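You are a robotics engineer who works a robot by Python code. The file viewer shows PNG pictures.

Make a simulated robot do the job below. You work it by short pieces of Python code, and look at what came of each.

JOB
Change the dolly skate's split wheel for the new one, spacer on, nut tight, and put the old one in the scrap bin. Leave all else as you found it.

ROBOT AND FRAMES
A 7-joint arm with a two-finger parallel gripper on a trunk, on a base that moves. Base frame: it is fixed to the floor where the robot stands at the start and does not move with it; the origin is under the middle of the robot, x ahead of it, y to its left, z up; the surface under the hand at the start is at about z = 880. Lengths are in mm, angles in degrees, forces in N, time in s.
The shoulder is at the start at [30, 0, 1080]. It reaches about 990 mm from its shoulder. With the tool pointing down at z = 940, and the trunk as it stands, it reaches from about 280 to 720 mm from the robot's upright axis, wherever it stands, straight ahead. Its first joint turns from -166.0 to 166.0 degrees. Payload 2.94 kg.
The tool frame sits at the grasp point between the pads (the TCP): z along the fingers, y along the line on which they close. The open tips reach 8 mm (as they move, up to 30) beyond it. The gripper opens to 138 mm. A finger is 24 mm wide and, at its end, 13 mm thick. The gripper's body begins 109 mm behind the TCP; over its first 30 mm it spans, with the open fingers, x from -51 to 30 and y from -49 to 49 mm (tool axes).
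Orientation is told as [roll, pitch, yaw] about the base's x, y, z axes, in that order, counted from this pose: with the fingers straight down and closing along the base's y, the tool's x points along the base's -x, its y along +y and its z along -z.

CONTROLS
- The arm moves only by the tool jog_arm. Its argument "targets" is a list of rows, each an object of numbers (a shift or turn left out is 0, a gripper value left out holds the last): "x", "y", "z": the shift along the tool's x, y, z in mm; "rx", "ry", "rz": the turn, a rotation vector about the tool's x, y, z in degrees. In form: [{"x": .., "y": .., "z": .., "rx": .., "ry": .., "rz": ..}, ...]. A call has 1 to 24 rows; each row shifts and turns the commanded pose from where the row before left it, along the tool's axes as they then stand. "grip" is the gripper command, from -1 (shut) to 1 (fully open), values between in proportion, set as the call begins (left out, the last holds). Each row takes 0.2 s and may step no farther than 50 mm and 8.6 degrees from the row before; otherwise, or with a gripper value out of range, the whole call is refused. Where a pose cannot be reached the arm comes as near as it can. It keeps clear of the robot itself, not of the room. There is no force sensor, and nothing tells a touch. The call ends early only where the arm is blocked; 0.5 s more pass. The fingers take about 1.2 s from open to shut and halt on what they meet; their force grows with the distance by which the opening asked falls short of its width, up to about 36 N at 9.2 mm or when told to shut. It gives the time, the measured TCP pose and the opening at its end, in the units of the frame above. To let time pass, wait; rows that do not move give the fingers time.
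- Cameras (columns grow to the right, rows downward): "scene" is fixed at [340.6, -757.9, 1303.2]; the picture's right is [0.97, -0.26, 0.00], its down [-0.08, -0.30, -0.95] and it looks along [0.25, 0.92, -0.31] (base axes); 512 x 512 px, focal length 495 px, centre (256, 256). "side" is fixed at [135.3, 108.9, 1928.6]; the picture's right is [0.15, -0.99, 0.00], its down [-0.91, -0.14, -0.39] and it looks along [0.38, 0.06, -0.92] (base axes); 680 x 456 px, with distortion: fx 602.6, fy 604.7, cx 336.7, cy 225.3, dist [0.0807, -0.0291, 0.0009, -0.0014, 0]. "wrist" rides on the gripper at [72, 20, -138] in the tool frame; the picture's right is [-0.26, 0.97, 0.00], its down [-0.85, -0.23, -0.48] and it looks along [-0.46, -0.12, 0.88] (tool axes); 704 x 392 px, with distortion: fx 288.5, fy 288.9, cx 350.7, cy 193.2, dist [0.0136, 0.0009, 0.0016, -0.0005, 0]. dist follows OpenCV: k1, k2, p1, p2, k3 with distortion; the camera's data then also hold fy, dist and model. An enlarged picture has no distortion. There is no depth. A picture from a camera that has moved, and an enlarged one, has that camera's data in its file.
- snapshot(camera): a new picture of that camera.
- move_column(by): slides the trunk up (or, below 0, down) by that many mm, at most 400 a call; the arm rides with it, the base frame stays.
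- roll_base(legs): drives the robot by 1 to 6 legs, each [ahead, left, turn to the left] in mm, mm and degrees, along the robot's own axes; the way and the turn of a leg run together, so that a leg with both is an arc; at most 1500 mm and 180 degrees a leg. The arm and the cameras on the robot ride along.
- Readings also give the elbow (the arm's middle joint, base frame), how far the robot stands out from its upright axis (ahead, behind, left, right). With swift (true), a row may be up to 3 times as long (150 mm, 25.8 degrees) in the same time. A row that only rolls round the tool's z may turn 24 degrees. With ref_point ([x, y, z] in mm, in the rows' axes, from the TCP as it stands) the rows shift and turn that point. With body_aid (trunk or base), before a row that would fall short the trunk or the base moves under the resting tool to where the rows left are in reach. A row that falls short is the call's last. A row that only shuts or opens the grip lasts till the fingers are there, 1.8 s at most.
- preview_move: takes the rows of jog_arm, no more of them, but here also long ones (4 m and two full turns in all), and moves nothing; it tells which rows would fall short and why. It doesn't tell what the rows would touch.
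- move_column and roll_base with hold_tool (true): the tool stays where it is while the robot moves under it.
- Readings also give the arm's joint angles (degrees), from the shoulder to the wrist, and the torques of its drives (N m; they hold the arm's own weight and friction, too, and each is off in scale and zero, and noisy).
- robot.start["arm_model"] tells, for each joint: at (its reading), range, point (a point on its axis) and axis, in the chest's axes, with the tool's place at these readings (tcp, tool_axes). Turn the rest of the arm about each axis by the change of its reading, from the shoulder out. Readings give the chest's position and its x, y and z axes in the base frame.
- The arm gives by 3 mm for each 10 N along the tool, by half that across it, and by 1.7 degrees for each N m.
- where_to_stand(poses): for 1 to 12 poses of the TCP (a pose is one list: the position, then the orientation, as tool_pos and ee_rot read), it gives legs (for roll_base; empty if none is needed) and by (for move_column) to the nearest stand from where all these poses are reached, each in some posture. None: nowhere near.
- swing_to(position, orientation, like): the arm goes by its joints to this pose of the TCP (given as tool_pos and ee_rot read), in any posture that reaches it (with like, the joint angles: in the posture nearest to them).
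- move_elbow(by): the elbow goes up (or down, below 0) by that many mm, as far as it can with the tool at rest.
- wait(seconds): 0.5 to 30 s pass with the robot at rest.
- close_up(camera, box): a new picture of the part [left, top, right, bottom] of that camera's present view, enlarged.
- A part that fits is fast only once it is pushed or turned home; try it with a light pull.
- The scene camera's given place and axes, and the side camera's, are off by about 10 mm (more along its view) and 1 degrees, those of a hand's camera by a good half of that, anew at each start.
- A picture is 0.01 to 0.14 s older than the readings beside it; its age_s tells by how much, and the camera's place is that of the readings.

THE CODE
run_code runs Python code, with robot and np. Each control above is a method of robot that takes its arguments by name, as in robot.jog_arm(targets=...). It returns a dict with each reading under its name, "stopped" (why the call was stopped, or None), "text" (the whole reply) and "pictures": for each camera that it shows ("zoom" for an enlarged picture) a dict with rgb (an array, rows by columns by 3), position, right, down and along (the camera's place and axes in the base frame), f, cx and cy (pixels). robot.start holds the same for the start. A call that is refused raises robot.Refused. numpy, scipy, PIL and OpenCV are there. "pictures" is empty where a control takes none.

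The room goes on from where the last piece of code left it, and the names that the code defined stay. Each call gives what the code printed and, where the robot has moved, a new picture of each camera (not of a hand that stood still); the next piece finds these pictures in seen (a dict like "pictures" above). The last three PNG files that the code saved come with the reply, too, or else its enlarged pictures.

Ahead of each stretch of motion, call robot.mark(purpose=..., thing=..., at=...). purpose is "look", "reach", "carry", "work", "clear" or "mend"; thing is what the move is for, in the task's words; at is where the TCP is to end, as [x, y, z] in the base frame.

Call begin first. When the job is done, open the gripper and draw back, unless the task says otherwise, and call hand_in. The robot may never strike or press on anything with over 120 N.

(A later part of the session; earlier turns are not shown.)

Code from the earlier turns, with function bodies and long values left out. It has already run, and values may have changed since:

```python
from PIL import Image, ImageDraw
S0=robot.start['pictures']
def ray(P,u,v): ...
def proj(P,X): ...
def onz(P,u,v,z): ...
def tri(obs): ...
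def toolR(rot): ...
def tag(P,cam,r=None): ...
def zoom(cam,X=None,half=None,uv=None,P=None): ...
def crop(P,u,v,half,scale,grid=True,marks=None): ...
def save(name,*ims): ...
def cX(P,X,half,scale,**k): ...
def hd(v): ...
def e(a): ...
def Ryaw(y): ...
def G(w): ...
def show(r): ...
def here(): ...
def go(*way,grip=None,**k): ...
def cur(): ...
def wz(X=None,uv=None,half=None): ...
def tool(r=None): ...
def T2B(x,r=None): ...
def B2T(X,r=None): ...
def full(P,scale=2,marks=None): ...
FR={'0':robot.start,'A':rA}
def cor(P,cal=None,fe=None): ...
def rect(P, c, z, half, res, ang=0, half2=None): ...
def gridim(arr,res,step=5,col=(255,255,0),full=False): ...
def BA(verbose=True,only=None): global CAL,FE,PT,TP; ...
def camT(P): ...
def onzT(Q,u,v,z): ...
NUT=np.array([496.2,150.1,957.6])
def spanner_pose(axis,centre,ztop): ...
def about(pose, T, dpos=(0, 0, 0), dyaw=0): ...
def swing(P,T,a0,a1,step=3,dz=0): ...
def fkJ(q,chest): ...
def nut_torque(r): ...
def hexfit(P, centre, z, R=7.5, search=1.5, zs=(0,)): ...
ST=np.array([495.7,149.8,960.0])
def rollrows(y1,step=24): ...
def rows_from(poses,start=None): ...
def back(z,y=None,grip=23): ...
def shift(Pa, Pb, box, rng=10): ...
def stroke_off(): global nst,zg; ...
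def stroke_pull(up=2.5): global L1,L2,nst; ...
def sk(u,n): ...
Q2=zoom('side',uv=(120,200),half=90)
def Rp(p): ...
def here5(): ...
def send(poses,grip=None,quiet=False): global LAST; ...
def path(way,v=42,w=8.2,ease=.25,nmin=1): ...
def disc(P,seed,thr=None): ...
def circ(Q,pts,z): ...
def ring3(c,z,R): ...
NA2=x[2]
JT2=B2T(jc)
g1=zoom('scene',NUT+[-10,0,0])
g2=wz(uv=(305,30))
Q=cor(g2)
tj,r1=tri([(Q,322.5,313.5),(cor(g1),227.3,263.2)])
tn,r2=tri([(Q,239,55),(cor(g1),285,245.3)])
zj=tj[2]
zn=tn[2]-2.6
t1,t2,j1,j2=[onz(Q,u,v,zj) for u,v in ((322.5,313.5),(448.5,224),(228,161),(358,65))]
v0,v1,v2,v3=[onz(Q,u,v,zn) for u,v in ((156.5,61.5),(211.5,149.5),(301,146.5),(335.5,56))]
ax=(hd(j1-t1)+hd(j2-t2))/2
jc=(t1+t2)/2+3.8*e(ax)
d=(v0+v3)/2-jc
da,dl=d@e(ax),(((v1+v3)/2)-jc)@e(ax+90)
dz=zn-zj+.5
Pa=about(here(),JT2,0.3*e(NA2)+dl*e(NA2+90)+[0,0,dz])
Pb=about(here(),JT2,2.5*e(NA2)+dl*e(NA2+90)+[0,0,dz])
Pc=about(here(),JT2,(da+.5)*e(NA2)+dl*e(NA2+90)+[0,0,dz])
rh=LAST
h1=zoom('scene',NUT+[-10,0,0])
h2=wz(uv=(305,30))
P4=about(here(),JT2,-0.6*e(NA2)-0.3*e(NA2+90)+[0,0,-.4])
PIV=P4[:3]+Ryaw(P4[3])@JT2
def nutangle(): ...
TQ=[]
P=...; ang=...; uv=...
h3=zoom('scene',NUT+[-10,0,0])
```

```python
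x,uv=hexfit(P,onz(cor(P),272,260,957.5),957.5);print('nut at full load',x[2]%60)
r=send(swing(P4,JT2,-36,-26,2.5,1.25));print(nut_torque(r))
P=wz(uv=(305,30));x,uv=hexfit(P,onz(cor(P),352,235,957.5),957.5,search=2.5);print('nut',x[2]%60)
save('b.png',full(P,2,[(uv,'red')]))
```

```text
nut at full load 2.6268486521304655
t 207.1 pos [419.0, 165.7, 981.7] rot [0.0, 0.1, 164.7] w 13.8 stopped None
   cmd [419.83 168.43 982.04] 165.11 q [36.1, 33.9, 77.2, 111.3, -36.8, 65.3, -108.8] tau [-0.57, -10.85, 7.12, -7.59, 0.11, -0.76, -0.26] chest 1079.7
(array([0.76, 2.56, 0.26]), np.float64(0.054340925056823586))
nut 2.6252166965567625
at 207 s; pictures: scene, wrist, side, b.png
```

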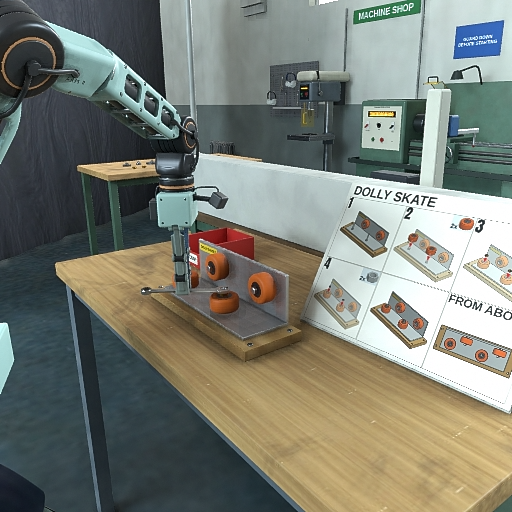

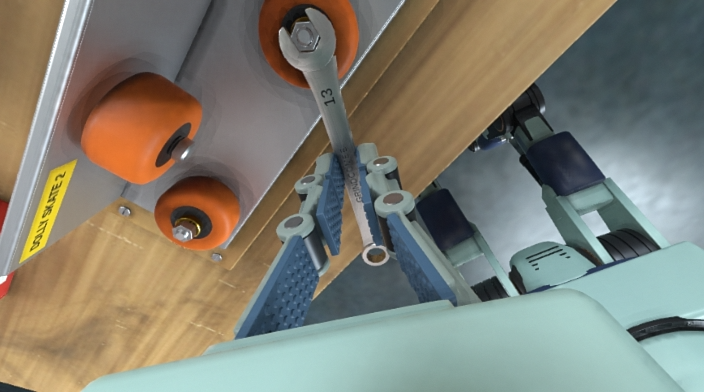

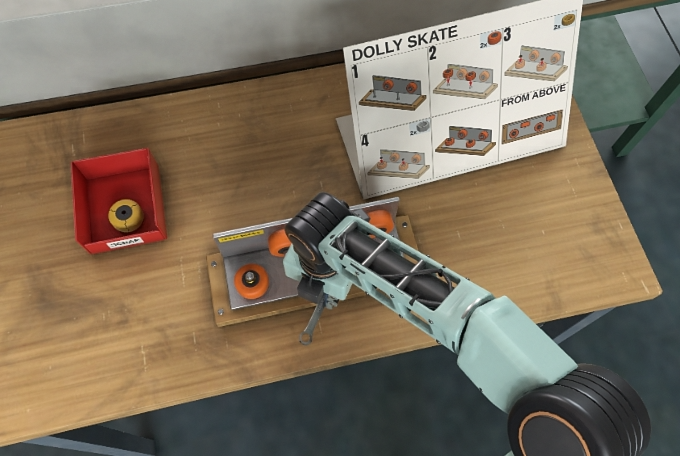

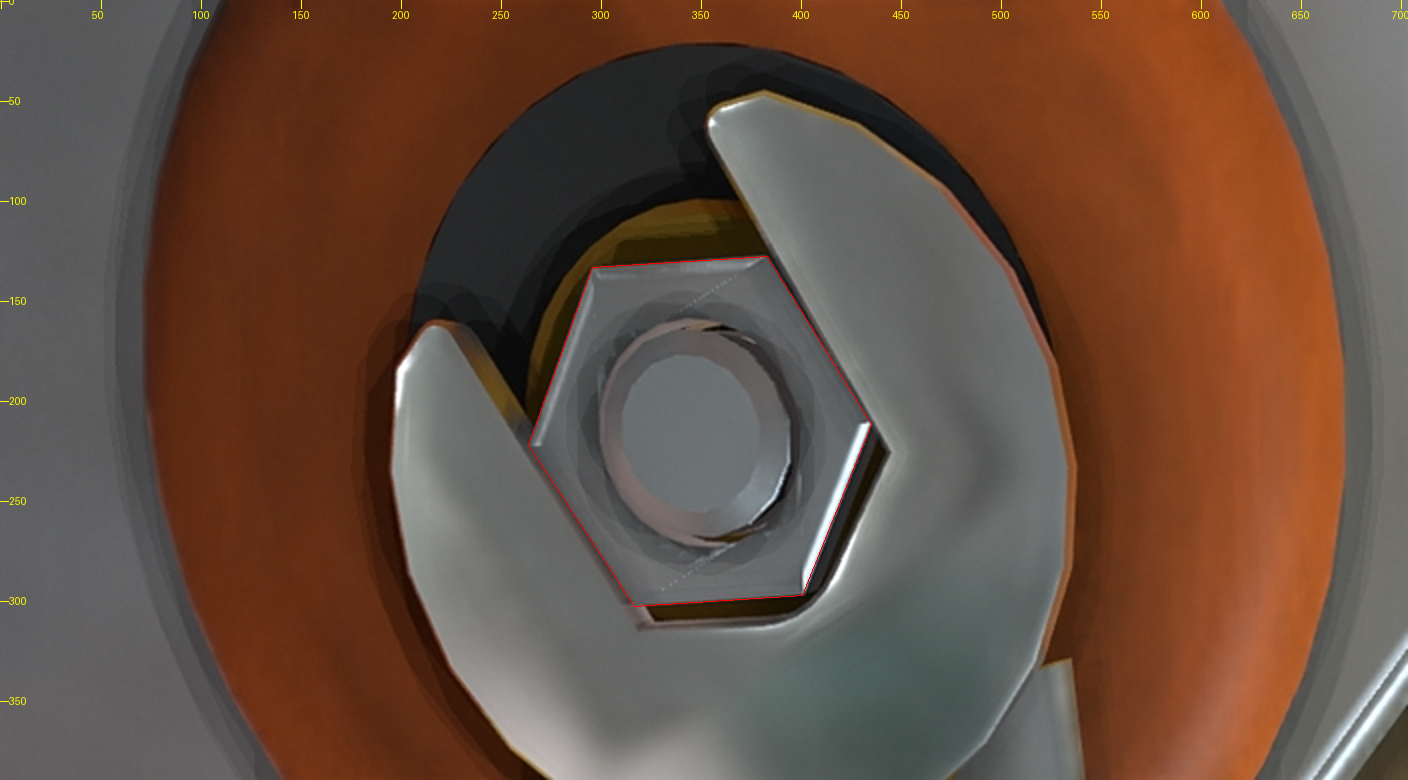

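```python
h=here();robot.mark(purpose='carry',thing='spanner',at=[572.6,-141.2,908.0])
off=-1.0*e(92)
b1=h+np.r_[off-17*e(2),0]+[0,0,.4,0];b2=h+np.r_[off-29*e(2),0]+[0,0,14,-2]
r=send([h+np.r_[off-1.0*e(2),0]]+[h+np.r_[off-t*e(2),0]+[0,0,.4*t/17,0] for t in (3.5,7,12,17)])
r=go(b2,[430,60,1002,148],[490,-50,992,125],[565,-135,948,102],[572.6,-141.2,924,100.3],v=36)
r=go([572.6,-141.2,908.0,100.3],v=7)
i1=zoom('scene',np.r_[573,-141,888]);save('a.png',full(i1,2))
i2=zoom('side',ST);x,uv=hexfit(i2,ST,957.5);print(x);i3=zoom('scene',ST)
save('b.png',cX(i2,ST-[0,0,5],50,6,marks=[(uv,'red')]),cX(i3,ST-[0,0,5],50,6))
```

```text
t 208.5 pos [401.7, 164.0, 982.0] rot [-0.1, -0.1, 165.3] w 13.8 stopped None
   cmd [402.88 166.83 982.44] 165.11 q [38.8, 32.1, 79.8, 114.3, -35.5, 64.1, -108.9] tau [-0.35, -9.03, 4.8, -6.52, 0.0, 0.08, 0.0] chest 1079.8
t 211.8 pos [572.6, -142.7, 922.2] rot [-0.2, -0.3, 100.4] w 13.8 stopped None
   cmd [ 572.6 -141.2  924. ] 100.3 q [47.6, 48.4, 53.1, 84.1, -40.0, 67.5, -88.9] tau [0.73, -19.35, 6.28, -6.29, 0.03, -0.08, -0.09] chest 1079.5
t 213.0 pos [572.8, -142.2, 908.2] rot [-0.2, -0.3, 100.5] w 13.8 stopped None
   cmd [ 572.6 -141.2  908. ] 100.3 q [47.2, 49.3, 52.2, 85.0, -40.6, 65.9, -88.3] tau [0.18, -18.82, 5.89, -6.43, 0.06, 0.11, -0.05] chest 1079.5
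[495.31 149.11   2.94]
at 213 s; pictures: scene, wrist, side, a.png, b.png
```

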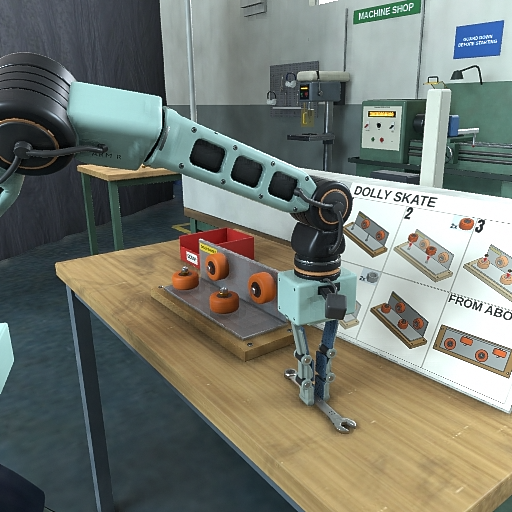

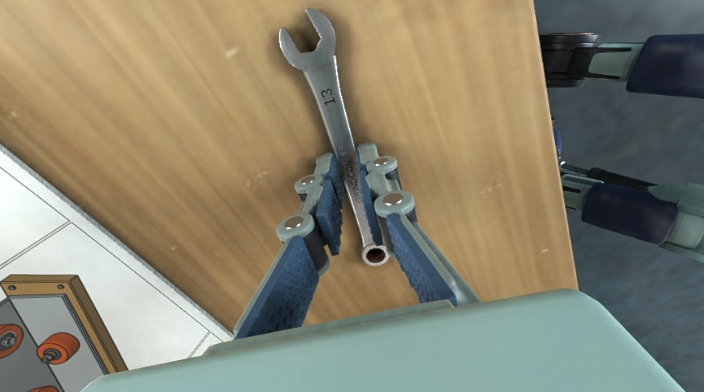

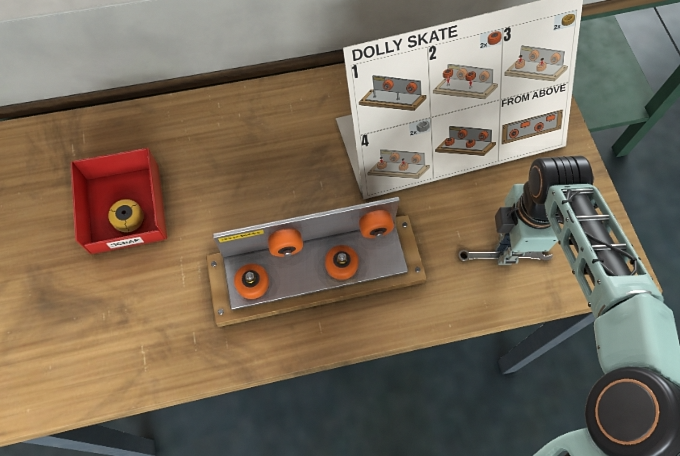

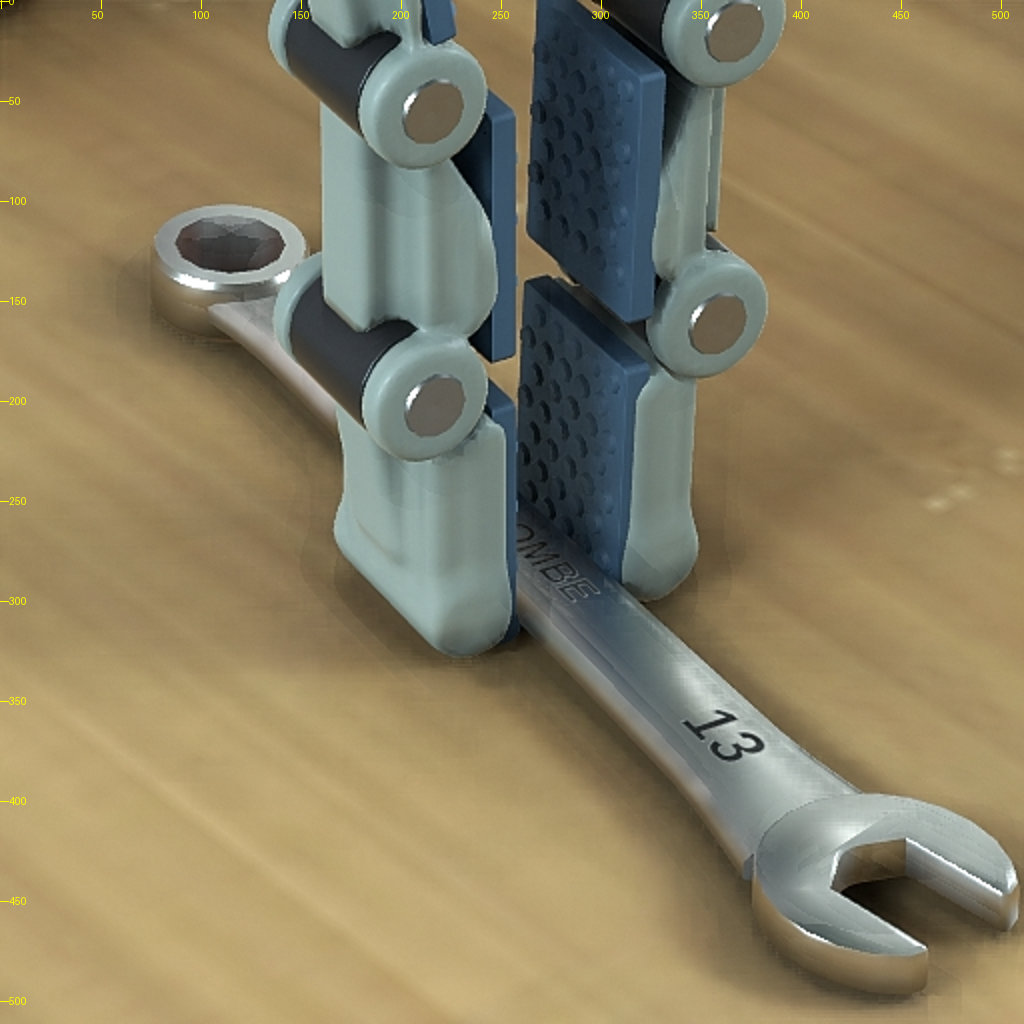

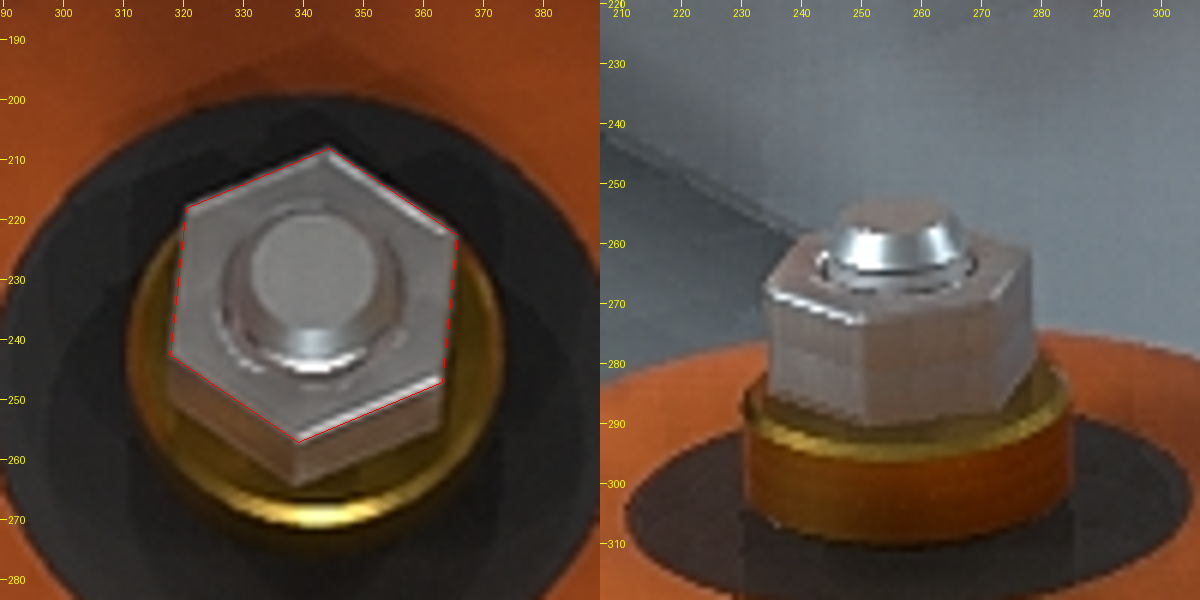

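```python
robot.mark(purpose='clear',thing='spanner',at=[500,-170,1080])
r=send([here5(),here5()+[0,0,1,0,0]]+[np.r_[572.6,-141.2,z,100.3] for z in (916,932)],grip=27,quiet=True)
r=go([560,-146,990,100.3],[500,-170,1080,100.3],v=36,grip=138.1)
k1=zoom('side',uv=(315,255),half=125);k2=zoom('scene',uv=(230,300),half=90)
k3=robot.snapshot(camera='side')['pictures']['side'];k3['cam']='side'
i2=zoom('side',ST);x,uv=hexfit(i2,ST,957.5);print('nut',x)
save('a.png',full(k1,1),full(k2,1));save('b.png',Image.fromarray(S0['side']['rgb']),Image.fromarray(k3['rgb']))
k4=zoom('side',uv=(120,200),half=90);save('c.png',full(Q2,1),full(k4,1))
```

```text
t 216.1 pos [499.2, -171.3, 1079.6] rot [0.0, 0.0, 100.5] w 137.9 stopped None
   cmd [ 500. -170. 1080.] 100.3 q [63.2, 31.7, 63.9, 85.3, -28.6, 80.7, -98.7] tau [-0.42, -13.64, 4.62, -7.27, -0.03, 0.09, 0.02] chest 1079.8
nut [495.31 149.11   2.93]
at 216 s; pictures: scene, wrist, side, a.png, b.png, c.png
```

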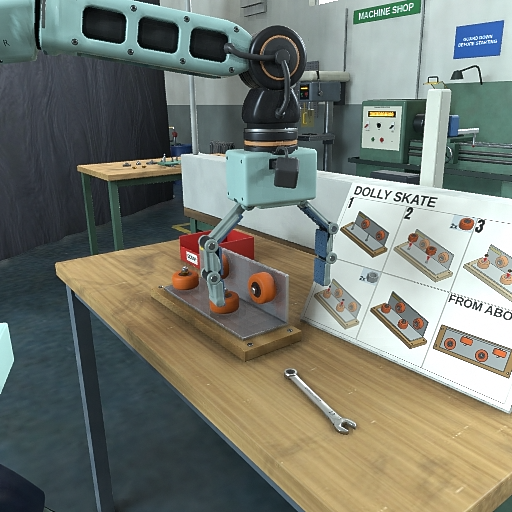

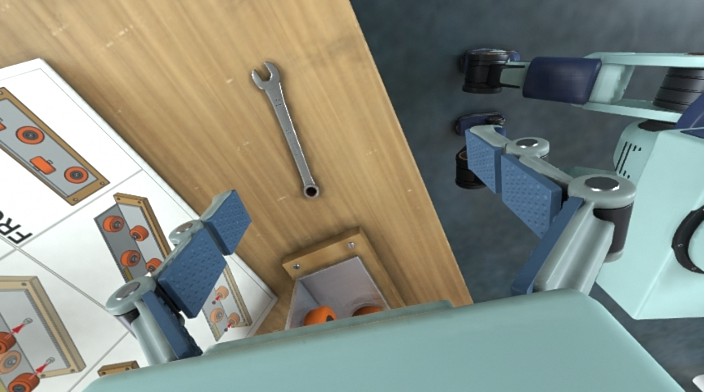

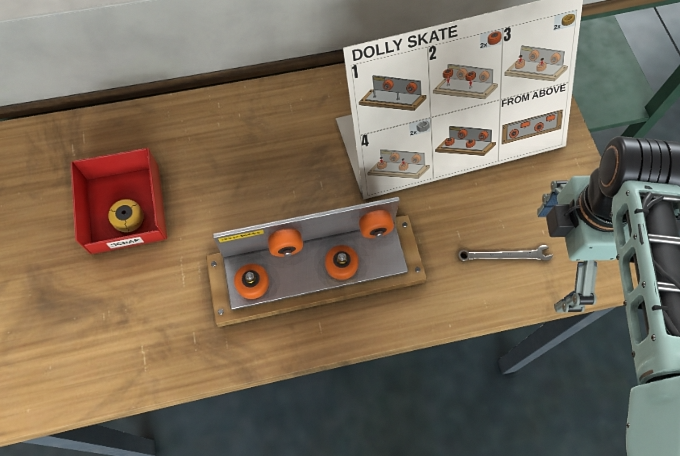

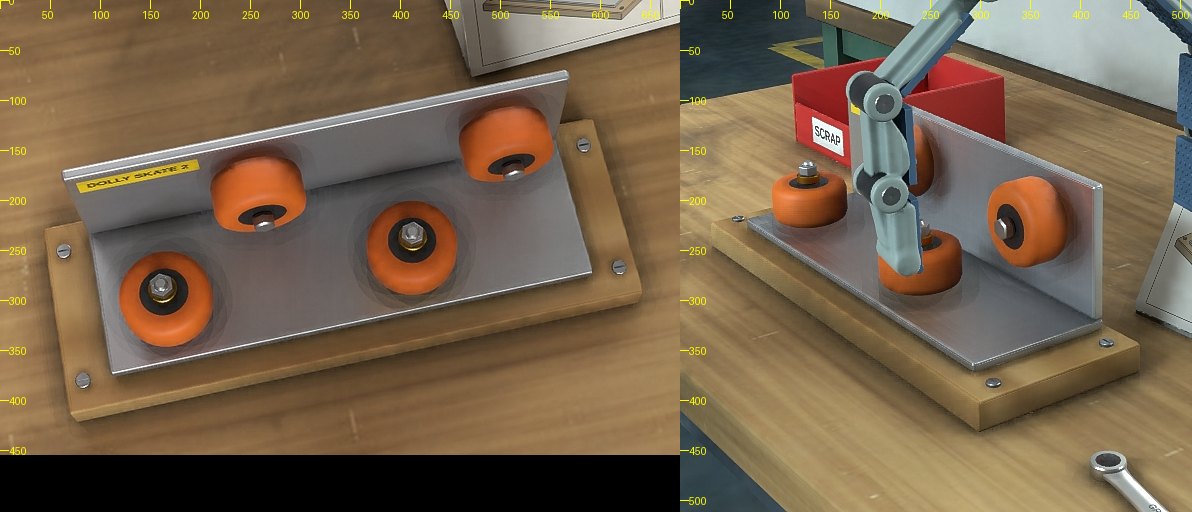

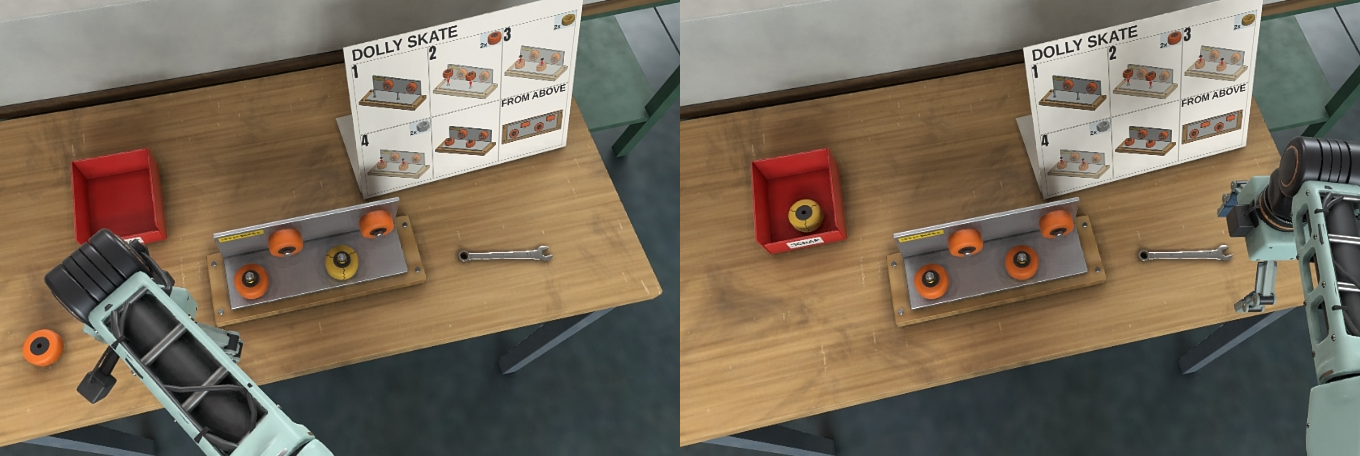

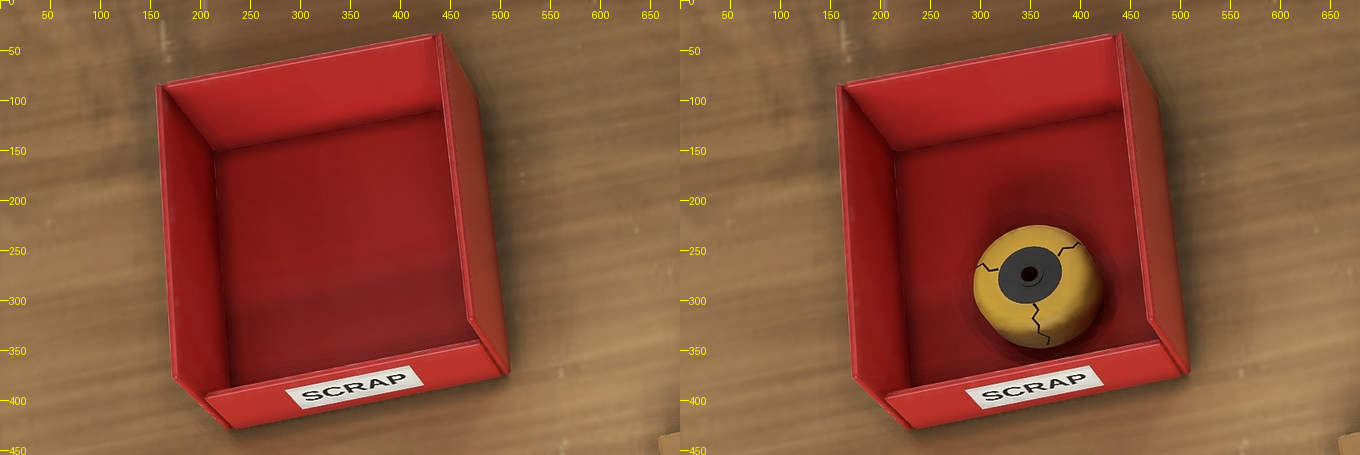

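Request:
hand_in()

```text
Handed in.
```

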